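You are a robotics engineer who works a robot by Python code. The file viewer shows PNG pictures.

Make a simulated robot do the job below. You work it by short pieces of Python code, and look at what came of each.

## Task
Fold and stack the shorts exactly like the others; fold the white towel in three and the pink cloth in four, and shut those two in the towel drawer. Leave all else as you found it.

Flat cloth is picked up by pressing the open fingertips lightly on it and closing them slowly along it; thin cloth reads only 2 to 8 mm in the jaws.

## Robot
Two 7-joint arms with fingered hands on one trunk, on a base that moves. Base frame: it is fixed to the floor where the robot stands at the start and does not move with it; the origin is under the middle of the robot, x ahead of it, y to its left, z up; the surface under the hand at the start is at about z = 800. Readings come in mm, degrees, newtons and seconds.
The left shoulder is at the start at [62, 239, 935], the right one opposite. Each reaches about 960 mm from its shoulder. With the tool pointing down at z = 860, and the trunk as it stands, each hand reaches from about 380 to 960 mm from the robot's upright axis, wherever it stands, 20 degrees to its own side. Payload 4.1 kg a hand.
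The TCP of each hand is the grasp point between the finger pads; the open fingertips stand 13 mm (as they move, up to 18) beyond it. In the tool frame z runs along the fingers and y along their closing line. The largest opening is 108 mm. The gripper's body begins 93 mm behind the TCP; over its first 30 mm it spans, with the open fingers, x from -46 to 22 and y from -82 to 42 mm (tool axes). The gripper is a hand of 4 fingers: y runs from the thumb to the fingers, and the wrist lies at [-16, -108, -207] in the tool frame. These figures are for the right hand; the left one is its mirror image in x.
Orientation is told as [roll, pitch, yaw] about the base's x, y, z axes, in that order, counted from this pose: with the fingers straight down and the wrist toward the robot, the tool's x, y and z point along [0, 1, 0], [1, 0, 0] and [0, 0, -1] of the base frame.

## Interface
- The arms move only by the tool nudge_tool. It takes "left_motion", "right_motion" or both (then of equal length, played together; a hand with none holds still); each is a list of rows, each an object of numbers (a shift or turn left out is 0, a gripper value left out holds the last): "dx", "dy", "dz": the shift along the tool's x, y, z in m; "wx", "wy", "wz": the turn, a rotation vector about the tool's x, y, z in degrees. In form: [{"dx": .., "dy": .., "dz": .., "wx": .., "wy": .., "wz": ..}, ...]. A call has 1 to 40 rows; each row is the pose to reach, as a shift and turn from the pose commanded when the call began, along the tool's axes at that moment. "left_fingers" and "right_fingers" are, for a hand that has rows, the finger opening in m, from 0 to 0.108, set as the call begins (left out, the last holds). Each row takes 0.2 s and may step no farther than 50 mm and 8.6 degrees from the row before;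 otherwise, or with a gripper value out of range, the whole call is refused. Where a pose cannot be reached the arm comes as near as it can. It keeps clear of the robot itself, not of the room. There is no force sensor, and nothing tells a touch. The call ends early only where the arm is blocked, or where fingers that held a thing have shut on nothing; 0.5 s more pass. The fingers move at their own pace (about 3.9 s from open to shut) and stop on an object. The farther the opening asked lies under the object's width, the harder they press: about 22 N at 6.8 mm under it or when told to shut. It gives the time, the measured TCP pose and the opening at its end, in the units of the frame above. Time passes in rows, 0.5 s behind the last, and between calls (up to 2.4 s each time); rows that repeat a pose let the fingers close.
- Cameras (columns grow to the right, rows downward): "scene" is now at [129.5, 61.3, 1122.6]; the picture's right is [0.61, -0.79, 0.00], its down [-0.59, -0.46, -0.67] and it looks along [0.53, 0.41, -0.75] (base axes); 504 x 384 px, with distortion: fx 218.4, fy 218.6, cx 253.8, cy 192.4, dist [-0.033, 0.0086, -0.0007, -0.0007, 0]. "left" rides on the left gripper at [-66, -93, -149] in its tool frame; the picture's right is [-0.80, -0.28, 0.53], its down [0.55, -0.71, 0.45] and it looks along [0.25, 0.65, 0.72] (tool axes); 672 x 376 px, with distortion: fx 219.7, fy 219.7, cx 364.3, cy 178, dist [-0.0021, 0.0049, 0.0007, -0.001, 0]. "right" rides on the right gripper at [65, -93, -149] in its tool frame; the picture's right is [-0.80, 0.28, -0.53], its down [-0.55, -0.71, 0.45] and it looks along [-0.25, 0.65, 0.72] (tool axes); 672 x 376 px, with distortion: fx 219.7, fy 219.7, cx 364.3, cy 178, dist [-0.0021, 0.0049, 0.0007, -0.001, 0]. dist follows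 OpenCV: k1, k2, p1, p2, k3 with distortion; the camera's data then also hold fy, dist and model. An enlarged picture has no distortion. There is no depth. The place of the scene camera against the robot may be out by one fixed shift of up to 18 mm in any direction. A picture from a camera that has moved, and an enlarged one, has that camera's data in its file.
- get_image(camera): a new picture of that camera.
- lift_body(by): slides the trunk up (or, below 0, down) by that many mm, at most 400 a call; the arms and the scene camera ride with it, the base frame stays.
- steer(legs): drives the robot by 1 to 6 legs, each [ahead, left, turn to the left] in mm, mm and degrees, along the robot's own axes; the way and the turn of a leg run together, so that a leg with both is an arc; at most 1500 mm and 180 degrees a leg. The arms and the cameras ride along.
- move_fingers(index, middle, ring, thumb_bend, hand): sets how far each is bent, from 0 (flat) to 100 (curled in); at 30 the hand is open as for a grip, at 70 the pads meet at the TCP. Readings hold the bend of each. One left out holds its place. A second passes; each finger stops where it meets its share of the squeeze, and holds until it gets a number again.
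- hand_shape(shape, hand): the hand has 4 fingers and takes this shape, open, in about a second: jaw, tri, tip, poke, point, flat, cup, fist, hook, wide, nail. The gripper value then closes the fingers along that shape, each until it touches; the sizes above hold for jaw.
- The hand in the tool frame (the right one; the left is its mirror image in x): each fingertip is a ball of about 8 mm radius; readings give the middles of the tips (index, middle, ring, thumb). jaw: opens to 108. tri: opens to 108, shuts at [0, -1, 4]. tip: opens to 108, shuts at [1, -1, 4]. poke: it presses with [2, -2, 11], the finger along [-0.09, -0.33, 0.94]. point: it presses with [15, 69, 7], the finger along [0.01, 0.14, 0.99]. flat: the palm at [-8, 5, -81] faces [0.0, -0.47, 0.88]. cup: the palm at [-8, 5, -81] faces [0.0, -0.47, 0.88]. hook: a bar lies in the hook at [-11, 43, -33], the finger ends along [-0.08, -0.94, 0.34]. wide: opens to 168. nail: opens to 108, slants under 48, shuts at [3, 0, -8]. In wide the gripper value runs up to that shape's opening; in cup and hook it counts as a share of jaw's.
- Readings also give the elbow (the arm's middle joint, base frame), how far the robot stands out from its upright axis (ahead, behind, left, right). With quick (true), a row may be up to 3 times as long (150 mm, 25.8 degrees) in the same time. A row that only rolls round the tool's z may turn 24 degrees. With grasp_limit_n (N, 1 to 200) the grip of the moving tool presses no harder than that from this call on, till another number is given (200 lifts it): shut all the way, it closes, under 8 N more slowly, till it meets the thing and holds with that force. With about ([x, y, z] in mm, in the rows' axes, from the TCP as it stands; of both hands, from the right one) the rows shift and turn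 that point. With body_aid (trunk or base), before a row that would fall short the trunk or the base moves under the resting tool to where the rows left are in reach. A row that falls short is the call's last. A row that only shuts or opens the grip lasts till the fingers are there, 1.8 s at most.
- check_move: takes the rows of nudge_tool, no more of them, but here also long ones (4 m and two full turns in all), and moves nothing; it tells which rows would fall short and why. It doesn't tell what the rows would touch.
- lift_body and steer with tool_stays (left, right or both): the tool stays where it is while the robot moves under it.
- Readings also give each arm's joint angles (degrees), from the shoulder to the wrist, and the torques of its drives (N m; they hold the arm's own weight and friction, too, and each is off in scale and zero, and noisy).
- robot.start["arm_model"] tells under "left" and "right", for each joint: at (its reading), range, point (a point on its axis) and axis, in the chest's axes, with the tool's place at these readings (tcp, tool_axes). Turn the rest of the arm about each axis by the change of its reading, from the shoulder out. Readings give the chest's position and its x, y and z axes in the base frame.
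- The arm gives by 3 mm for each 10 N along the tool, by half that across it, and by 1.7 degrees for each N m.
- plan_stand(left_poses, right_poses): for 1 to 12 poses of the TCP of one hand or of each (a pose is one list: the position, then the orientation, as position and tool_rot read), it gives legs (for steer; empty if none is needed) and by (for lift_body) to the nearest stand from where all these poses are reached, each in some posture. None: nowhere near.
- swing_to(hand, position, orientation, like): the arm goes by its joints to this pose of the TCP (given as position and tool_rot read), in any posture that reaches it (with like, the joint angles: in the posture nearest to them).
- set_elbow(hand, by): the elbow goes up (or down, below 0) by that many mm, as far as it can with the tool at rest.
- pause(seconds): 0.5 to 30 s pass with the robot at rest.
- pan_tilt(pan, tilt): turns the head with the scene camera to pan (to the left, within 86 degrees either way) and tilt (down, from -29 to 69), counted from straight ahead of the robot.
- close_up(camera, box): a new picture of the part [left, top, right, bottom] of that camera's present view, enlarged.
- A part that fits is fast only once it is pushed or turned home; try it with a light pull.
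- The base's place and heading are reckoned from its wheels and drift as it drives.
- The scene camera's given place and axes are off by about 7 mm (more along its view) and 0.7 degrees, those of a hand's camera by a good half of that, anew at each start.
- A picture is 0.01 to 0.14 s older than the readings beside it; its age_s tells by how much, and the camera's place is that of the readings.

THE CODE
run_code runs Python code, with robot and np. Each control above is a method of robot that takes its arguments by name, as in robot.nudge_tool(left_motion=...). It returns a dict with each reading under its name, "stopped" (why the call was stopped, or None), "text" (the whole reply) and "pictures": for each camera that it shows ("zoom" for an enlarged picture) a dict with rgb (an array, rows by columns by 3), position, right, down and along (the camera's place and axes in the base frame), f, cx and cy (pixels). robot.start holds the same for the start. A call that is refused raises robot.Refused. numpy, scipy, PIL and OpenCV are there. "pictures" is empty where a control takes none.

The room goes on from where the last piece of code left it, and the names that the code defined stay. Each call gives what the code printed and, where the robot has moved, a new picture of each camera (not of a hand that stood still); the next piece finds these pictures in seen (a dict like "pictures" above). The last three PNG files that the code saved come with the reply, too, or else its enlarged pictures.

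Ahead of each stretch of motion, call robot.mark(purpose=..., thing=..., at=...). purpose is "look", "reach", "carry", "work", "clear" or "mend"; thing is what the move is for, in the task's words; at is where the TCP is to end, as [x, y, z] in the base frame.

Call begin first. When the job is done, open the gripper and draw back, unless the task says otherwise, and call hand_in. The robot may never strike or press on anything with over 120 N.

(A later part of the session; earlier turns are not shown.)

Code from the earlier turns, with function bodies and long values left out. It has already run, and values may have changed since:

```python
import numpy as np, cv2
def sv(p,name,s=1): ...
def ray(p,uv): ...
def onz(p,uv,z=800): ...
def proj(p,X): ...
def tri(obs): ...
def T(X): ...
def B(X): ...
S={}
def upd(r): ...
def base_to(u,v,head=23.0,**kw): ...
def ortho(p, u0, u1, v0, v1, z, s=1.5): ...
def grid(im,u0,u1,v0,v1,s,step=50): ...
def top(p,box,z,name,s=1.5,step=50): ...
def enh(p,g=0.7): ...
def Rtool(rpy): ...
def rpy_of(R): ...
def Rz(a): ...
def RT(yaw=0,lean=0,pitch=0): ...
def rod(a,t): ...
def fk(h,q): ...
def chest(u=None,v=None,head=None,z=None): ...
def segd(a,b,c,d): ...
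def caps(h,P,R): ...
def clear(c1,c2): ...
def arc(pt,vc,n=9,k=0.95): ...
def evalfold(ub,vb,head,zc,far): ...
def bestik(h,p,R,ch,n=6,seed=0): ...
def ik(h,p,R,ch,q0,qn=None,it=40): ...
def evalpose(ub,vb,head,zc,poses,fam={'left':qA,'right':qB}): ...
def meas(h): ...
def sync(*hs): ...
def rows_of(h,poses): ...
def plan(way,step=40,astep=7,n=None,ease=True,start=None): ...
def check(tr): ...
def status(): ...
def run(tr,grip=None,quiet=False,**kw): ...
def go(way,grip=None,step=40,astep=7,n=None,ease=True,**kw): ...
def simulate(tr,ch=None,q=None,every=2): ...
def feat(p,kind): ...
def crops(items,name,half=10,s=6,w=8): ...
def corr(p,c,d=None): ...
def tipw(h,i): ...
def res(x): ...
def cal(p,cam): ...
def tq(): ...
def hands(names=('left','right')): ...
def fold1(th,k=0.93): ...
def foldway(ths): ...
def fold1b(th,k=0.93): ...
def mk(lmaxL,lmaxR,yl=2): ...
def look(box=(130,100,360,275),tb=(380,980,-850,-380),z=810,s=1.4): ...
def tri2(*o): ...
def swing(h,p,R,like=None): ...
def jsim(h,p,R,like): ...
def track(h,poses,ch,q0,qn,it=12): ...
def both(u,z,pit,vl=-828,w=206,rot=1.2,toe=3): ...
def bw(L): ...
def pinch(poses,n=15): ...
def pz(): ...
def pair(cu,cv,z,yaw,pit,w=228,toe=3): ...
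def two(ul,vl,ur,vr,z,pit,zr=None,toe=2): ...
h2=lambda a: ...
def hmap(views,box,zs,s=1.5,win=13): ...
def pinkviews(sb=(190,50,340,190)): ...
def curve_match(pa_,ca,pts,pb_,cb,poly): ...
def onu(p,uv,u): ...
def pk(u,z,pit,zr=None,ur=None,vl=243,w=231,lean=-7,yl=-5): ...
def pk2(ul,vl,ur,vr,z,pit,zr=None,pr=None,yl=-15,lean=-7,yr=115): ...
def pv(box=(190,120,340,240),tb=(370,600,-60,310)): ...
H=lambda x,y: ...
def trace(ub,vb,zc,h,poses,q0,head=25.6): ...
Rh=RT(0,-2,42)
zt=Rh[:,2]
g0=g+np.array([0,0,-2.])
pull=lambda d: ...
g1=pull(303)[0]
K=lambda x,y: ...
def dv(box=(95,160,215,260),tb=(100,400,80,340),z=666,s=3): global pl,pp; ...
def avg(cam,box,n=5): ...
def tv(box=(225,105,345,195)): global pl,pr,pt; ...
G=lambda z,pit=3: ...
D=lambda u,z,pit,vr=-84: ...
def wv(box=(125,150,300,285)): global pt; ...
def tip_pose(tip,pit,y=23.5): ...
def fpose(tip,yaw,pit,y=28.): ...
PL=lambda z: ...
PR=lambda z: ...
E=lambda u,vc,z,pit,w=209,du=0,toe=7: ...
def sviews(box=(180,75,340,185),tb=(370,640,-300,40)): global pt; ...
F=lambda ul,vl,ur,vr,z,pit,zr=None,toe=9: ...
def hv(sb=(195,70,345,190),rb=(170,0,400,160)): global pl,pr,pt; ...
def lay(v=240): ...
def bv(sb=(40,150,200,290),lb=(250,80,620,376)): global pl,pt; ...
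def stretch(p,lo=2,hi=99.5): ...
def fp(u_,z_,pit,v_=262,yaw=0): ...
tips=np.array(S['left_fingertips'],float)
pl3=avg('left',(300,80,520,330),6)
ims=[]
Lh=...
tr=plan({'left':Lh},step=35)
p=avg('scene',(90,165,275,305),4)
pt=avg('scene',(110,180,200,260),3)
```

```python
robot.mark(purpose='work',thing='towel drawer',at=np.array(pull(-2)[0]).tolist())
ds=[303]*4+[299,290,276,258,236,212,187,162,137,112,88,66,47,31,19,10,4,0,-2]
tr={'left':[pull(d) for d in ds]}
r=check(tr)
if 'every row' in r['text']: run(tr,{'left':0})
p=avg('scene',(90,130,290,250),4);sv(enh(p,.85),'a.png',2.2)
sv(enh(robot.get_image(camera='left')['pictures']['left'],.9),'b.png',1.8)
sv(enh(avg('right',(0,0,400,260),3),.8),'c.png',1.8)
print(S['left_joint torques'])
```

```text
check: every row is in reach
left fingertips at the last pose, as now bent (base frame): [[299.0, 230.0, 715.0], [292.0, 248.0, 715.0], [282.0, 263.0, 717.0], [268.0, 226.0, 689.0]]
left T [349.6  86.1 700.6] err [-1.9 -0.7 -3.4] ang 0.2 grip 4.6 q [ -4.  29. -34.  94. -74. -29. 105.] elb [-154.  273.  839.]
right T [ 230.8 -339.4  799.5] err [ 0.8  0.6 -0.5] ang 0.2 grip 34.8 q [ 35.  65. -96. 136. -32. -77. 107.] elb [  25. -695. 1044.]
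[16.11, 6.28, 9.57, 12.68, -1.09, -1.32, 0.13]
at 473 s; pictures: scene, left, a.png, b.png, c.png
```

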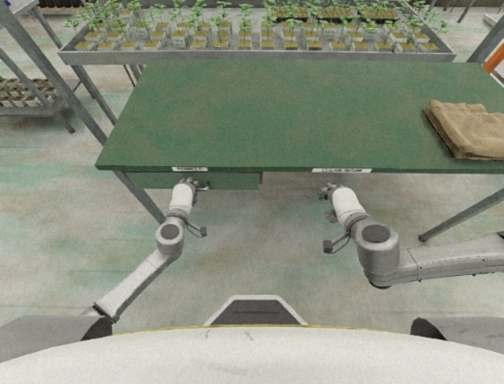

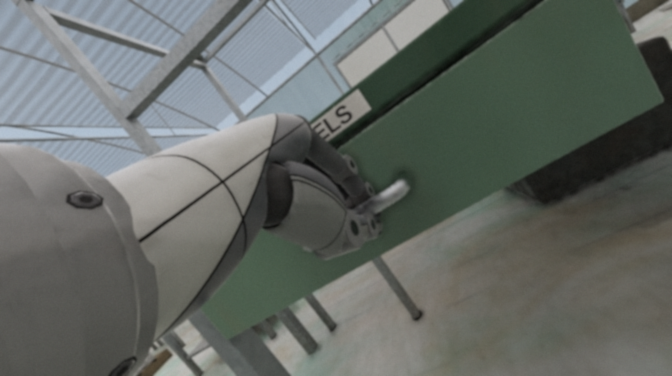

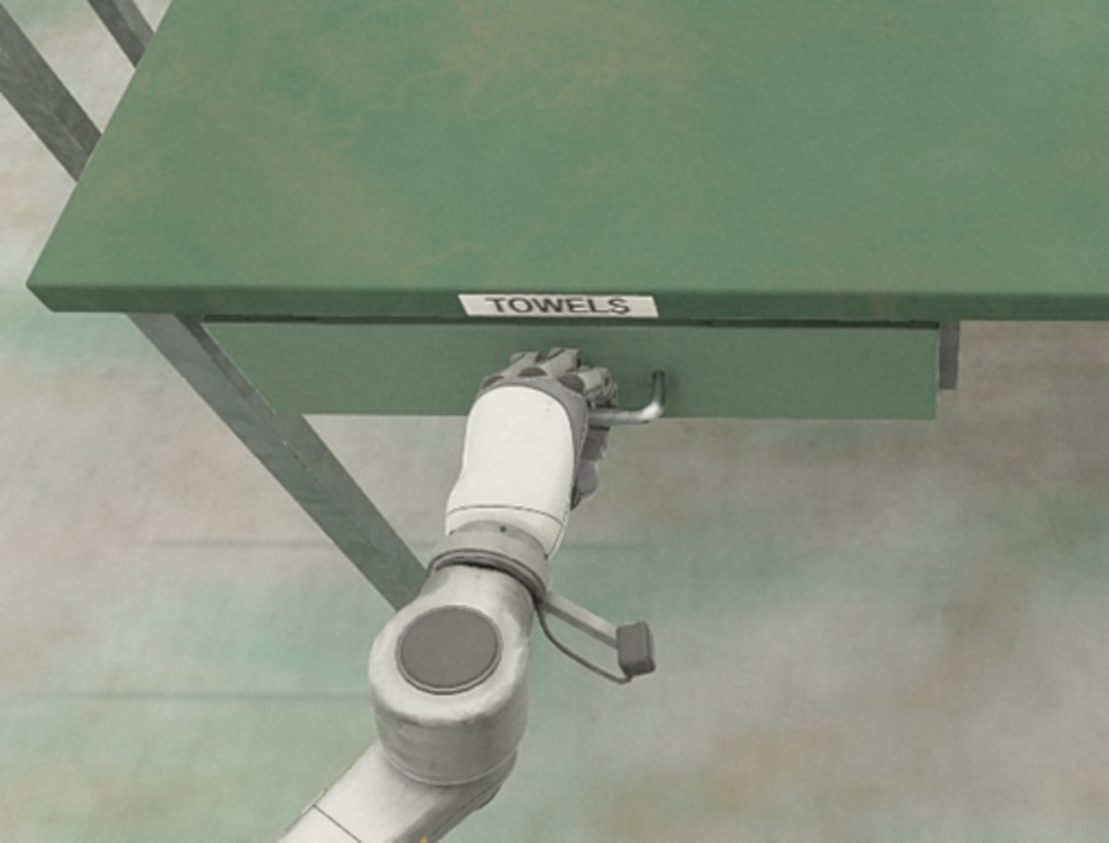

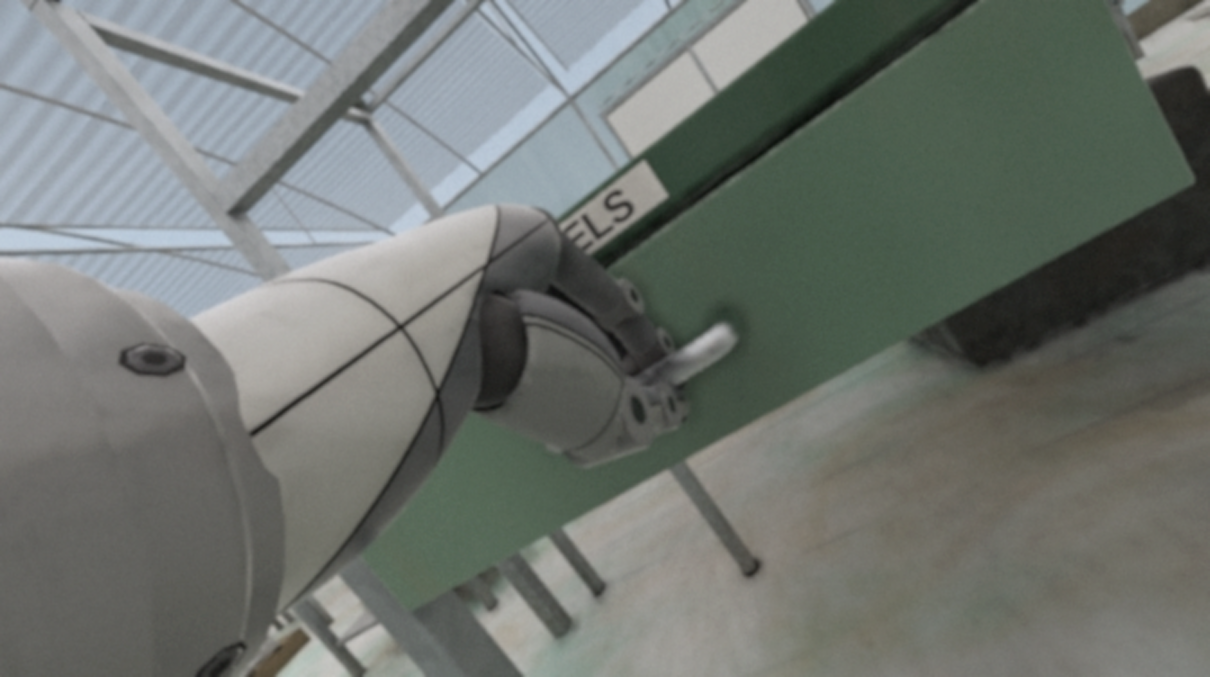

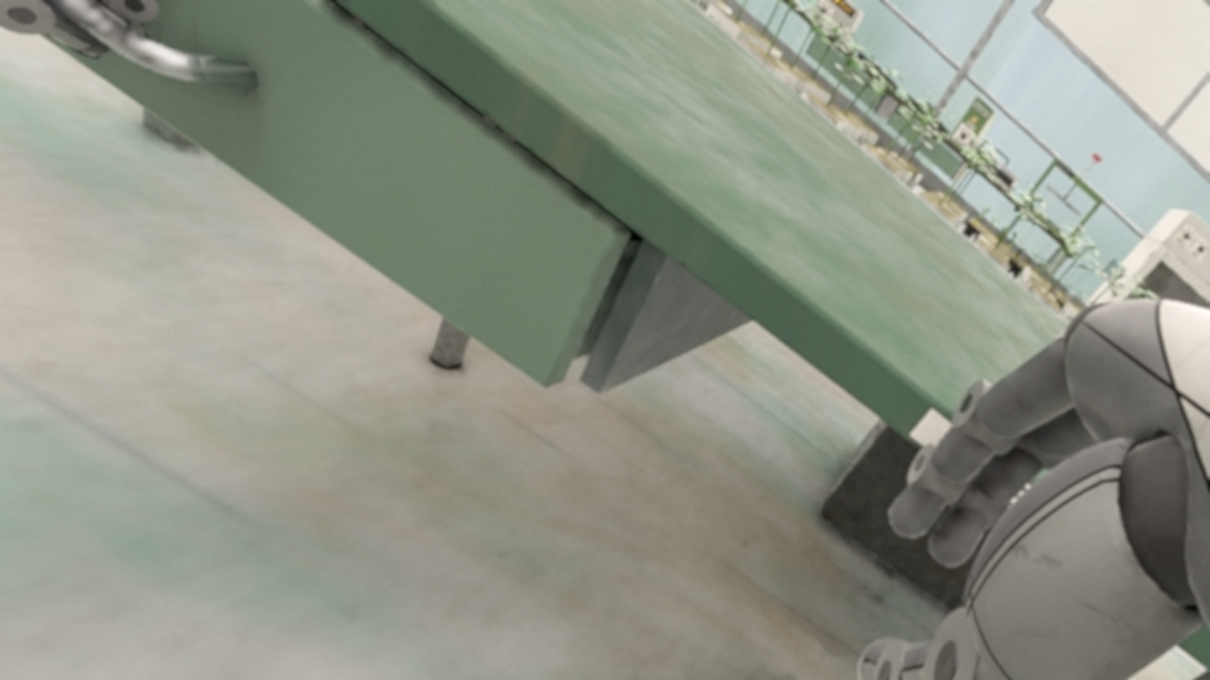

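```python
pL=robot.get_image(camera='left')['pictures']['left'];pR=avg('right',(0,0,400,260),3)
tri2((p,'scene',np.array((936,418))/2.2),(pL,'left',np.array((1194,182))/1.8),(pR,'right',np.array((547,386))/1.8))
tri2((p,'scene',np.array((936,418))/2.2),(pR,'right',np.array((547,386))/1.8))
tri2((p,'scene',np.array((939,328))/2.2),(pR,'right',np.array((629,236))/1.8))
p2=avg('scene',(170,165,235,205),4);top(cal(p2,'scene'),(310,400,20,160),711,'a.png',6,10)
print(T(g0))
```

```text
[ 374.2 -142.4  656.8] [1.4 1.5 0.1]
[ 376.4 -141.5  655.4] [0.2 0.2]
[ 378.8 -144.4  762.5] [3.1 3.1]
[349.5  86.8 704. ]
at 473 s; pictures: a.png
```

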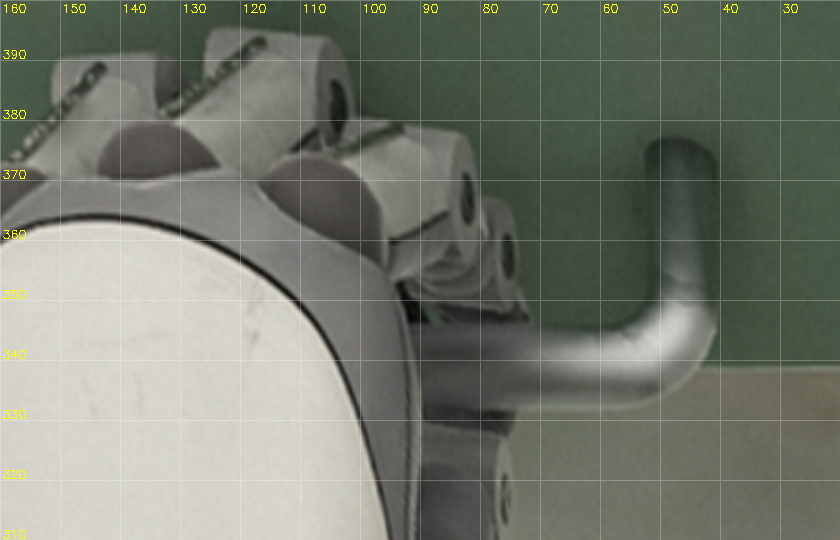

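```python
robot.mark(purpose='work',thing='towel drawer',at=np.array(pull(-8)[0]).tolist())
run({'left':[pull(-5),pull(-8)]})
p3=avg('scene',(170,165,235,205),4);top(cal(p3,'scene'),(310,400,20,160),711,'a.png',6,10)
pR2=avg('right',(0,0,400,260),3);sv(enh(pR2,.8),'b.png',1.8)
print(S['left_joint torques'])
```

```text
left T [355.6  86.  700.6] err [-1.9 -0.8 -3.4] ang 0.2 grip 4.3 q [ -4.  29. -34.  93. -74. -28. 104.] elb [-149.  272.  838.]
right T [ 230.9 -339.4  799.5] err [ 0.9  0.6 -0.5] ang 0.2 grip 34.8 q [ 35.  65. -96. 136. -32. -77. 107.] elb [  25. -695. 1044.]
[16.33, 5.51, 9.49, 12.59, -1.05, -1.21, 0.13]
at 474 s; pictures: scene, left, a.png, b.png
```

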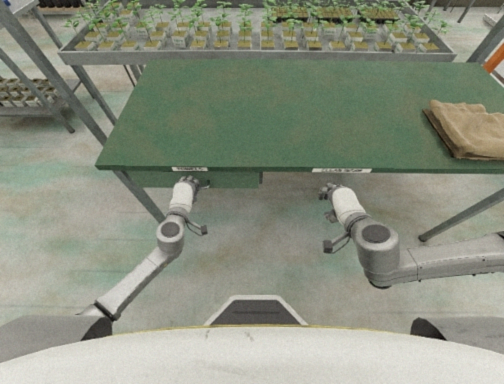

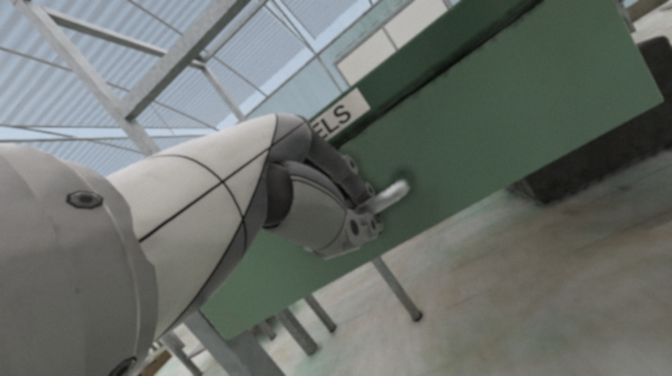

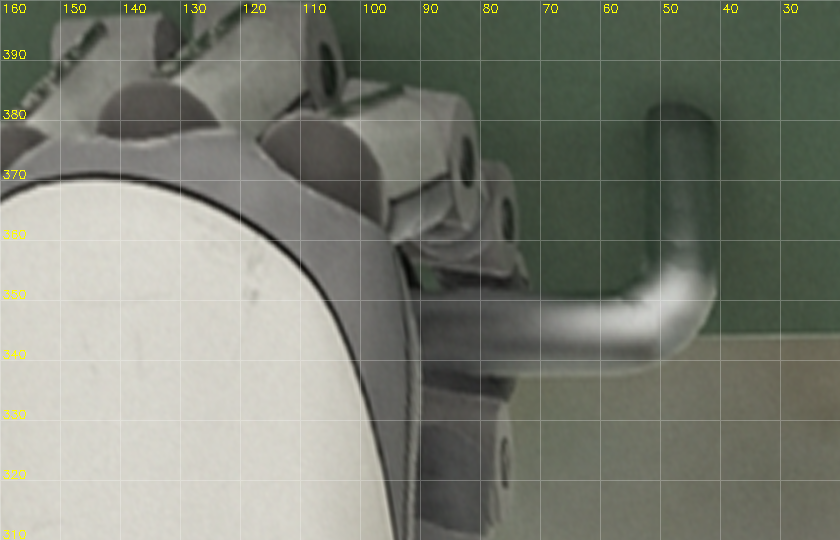

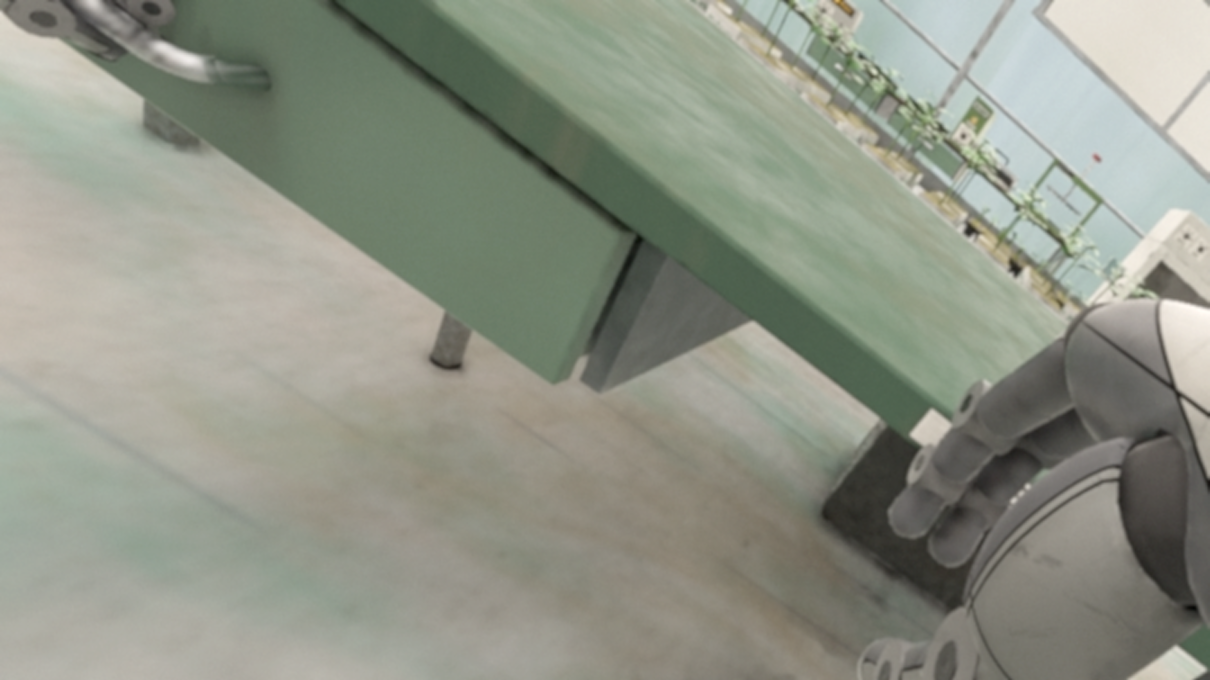

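```python
robot.mark(purpose='work',thing='towel drawer',at=np.array(pull(-13)[0]).tolist())
run({'left':[pull(-11),pull(-13)]})
p3=avg('scene',(170,165,235,205),4);top(cal(p3,'scene'),(310,400,20,160),711,'a.png',6,10)
pR3=avg('right',(0,0,400,260),3);sv(enh(pR3,.8),'b.png',1.8)
print(S['left_joint torques'])
```

```text
left T [359.4  86.1 700.9] err [-3.1 -0.7 -3.1] ang 0.3 grip 3.5 q [ -3.  29. -34.  93. -74. -28. 104.] elb [-146.  272.  838.]
right T [ 230.6 -339.4  799.5] err [ 0.6  0.6 -0.5] ang 0.2 grip 34.8 q [ 35.  65. -96. 136. -32. -77. 107.] elb [  25. -695. 1044.]
[18.45, 5.42, 10.27, 12.82, -1.04, -1.35, 0.13]
at 475 s; pictures: scene, left, a.png, b.png
```

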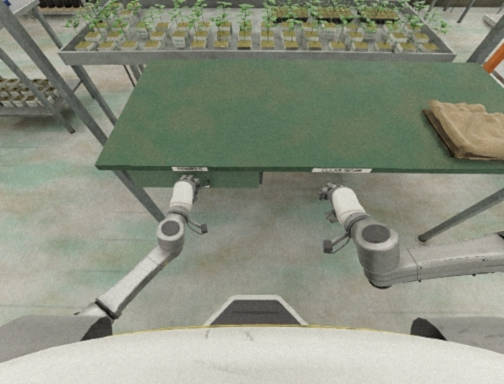

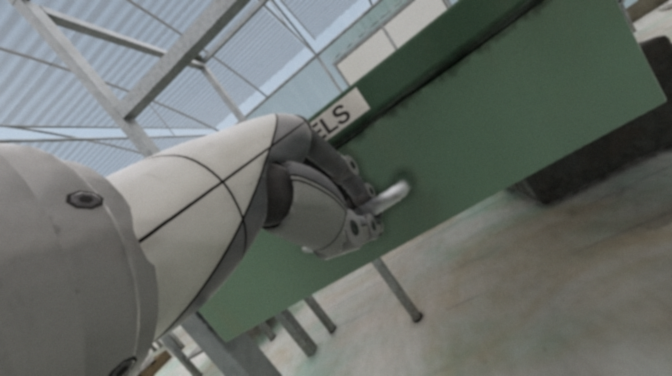

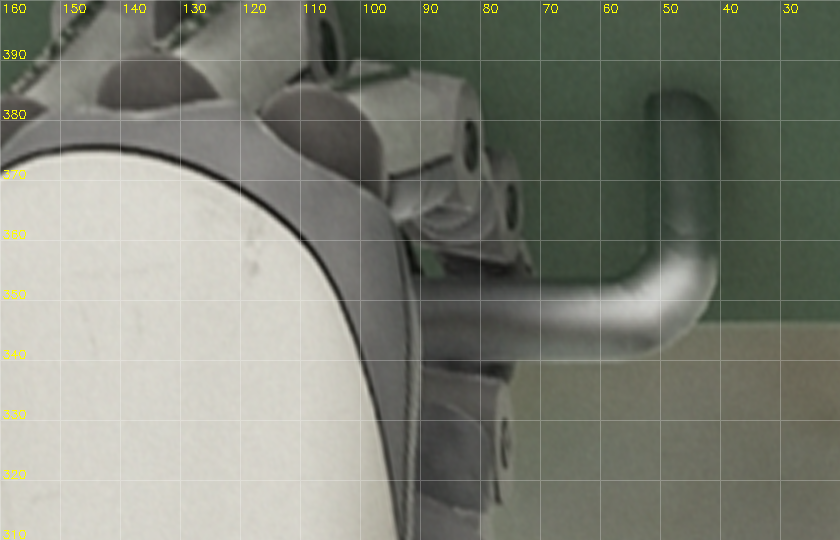

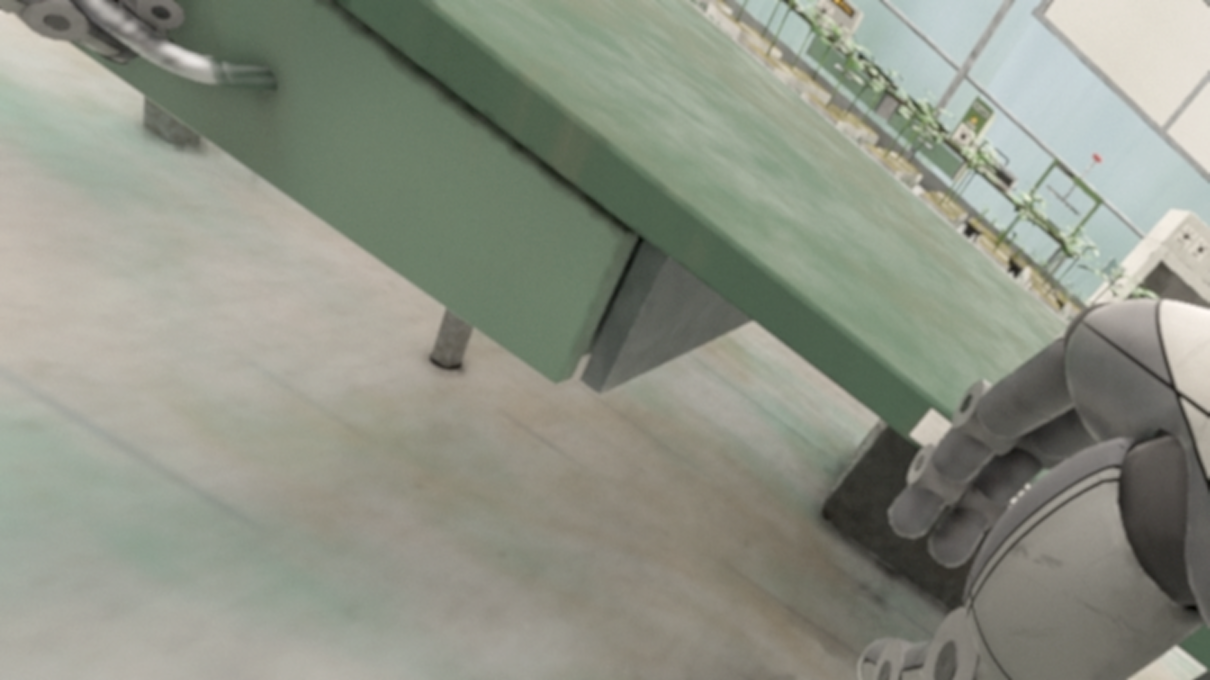

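```python
e=pull(-4)[0]
rows=[pull(-10),pull(-9),pull(-7),pull(-5),(e-zt*4,Rh),(e-zt*16,Rh),(e-zt*36,Rh)]
rest=plan({'left':[(B([285,95,762]),RT(0,-2,40)),(B([235,108,785]),RT(0,-2,37))]},step=32,start={'left':rows[-1]})['left']
tr={'left':rows+rest}
r=check(tr)
if 'every row' in r['text']:
    robot.mark(purpose='clear',thing='towel drawer',at=B([235,108,785]).tolist())
    run(tr,{'left':27})
p3=avg('scene',(140,160,240,215),4);top(cal(p3,'scene'),(310,400,20,170),711,'a.png',6,10)
pR4=avg('right',(0,0,400,260),3);sv(enh(pR4,.8),'b.png',1.8)
ps_=avg('scene',(384,70,504,190),4);sv(enh(ps_,.9),'c.png',2)
```

```text
check: every row is in reach
left fingertips at the last pose, as now bent (base frame): [[173.0, 195.0, 787.0], [163.0, 210.0, 787.0], [159.0, 228.0, 791.0], [164.0, 197.0, 781.0]]
left T [235.6 108.5 785.3] err [0.6 0.5 0.3] ang 0.3 grip 29.6 q [-18.  41. -37. 124. -54. -41.  84.] elb [-240.  337.  891.]
right T [ 230.8 -339.4  799.4] err [ 0.8  0.6 -0.6] ang 0.2 grip 34.8 q [ 35.  65. -96. 136. -32. -77. 107.] elb [  26. -694. 1043.]
at 478 s; pictures: scene, left, a.png, b.png, c.png
```

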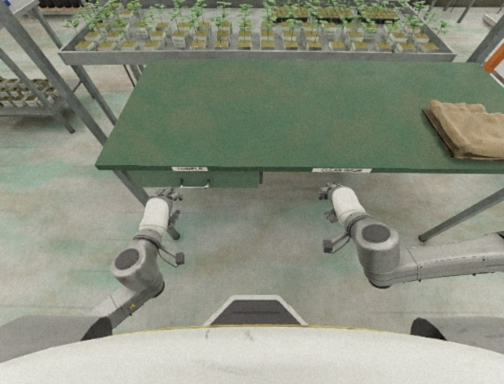

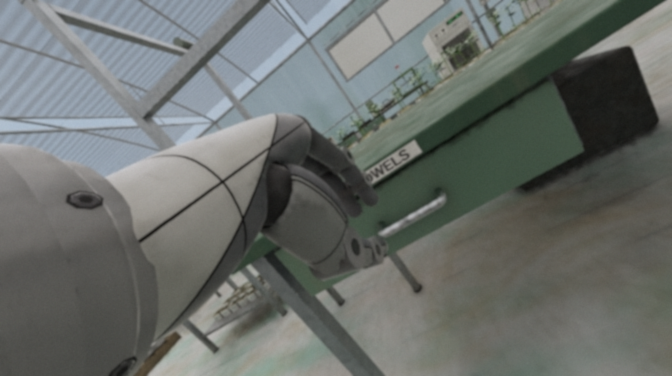

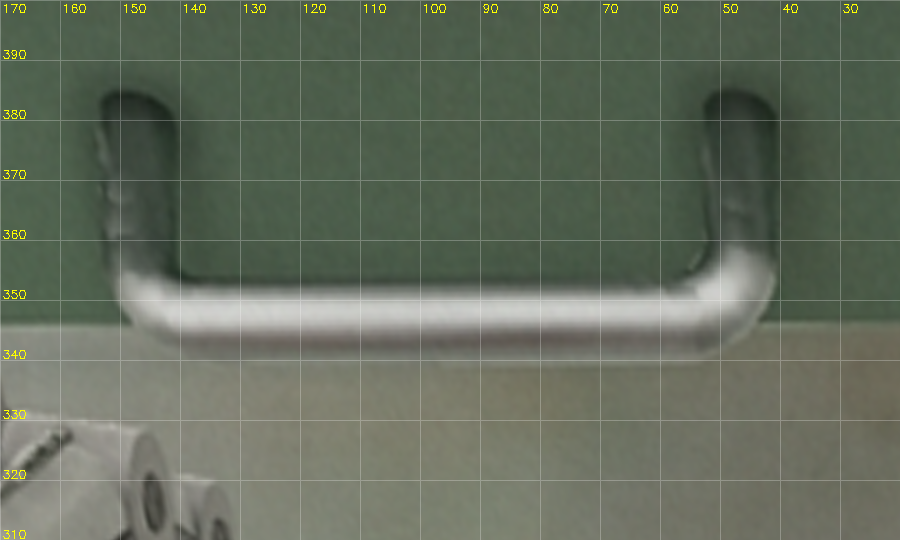

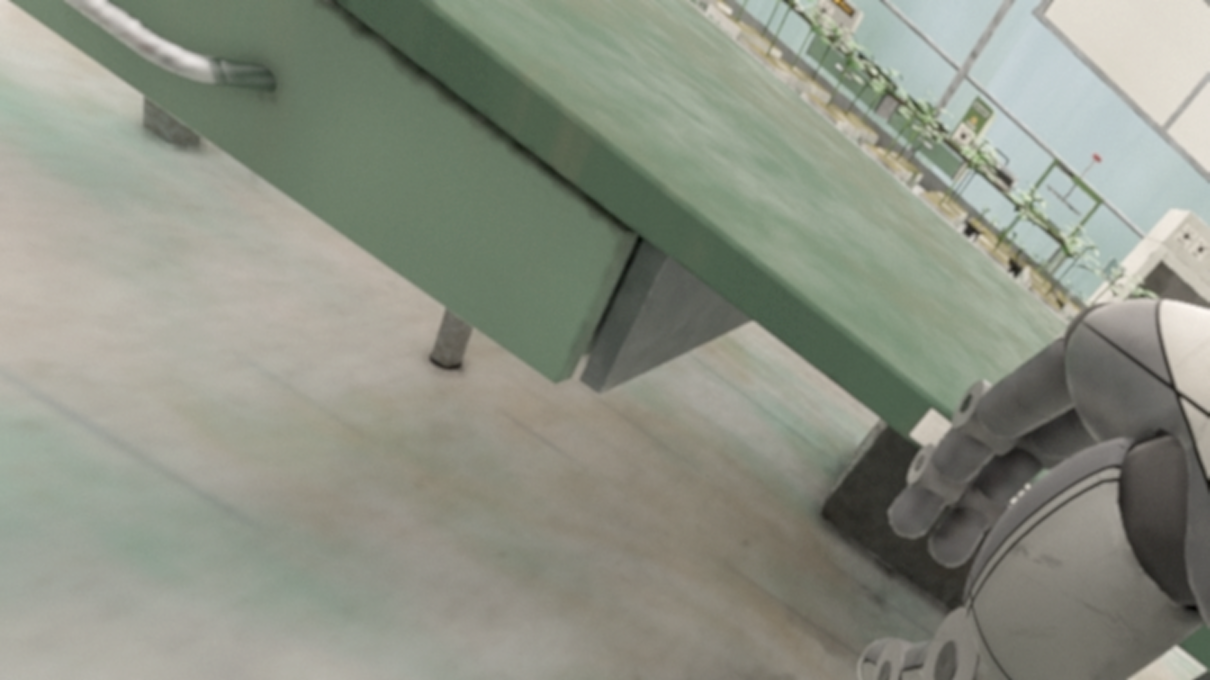

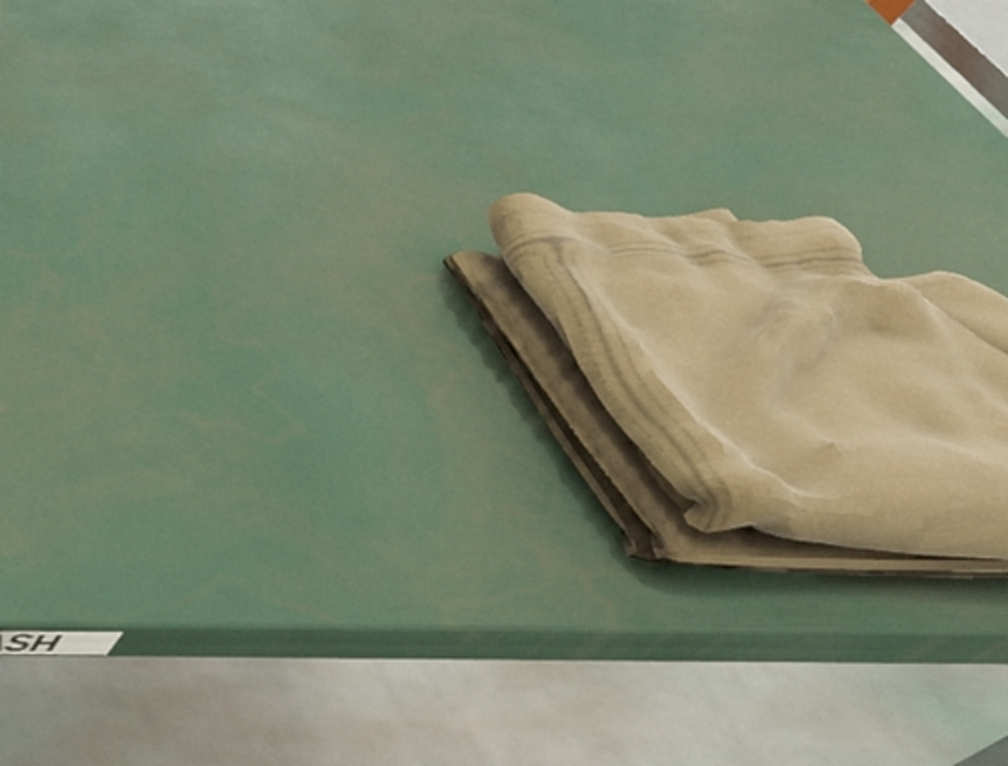

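Request:
hand_in()

```text
Handed in.
```

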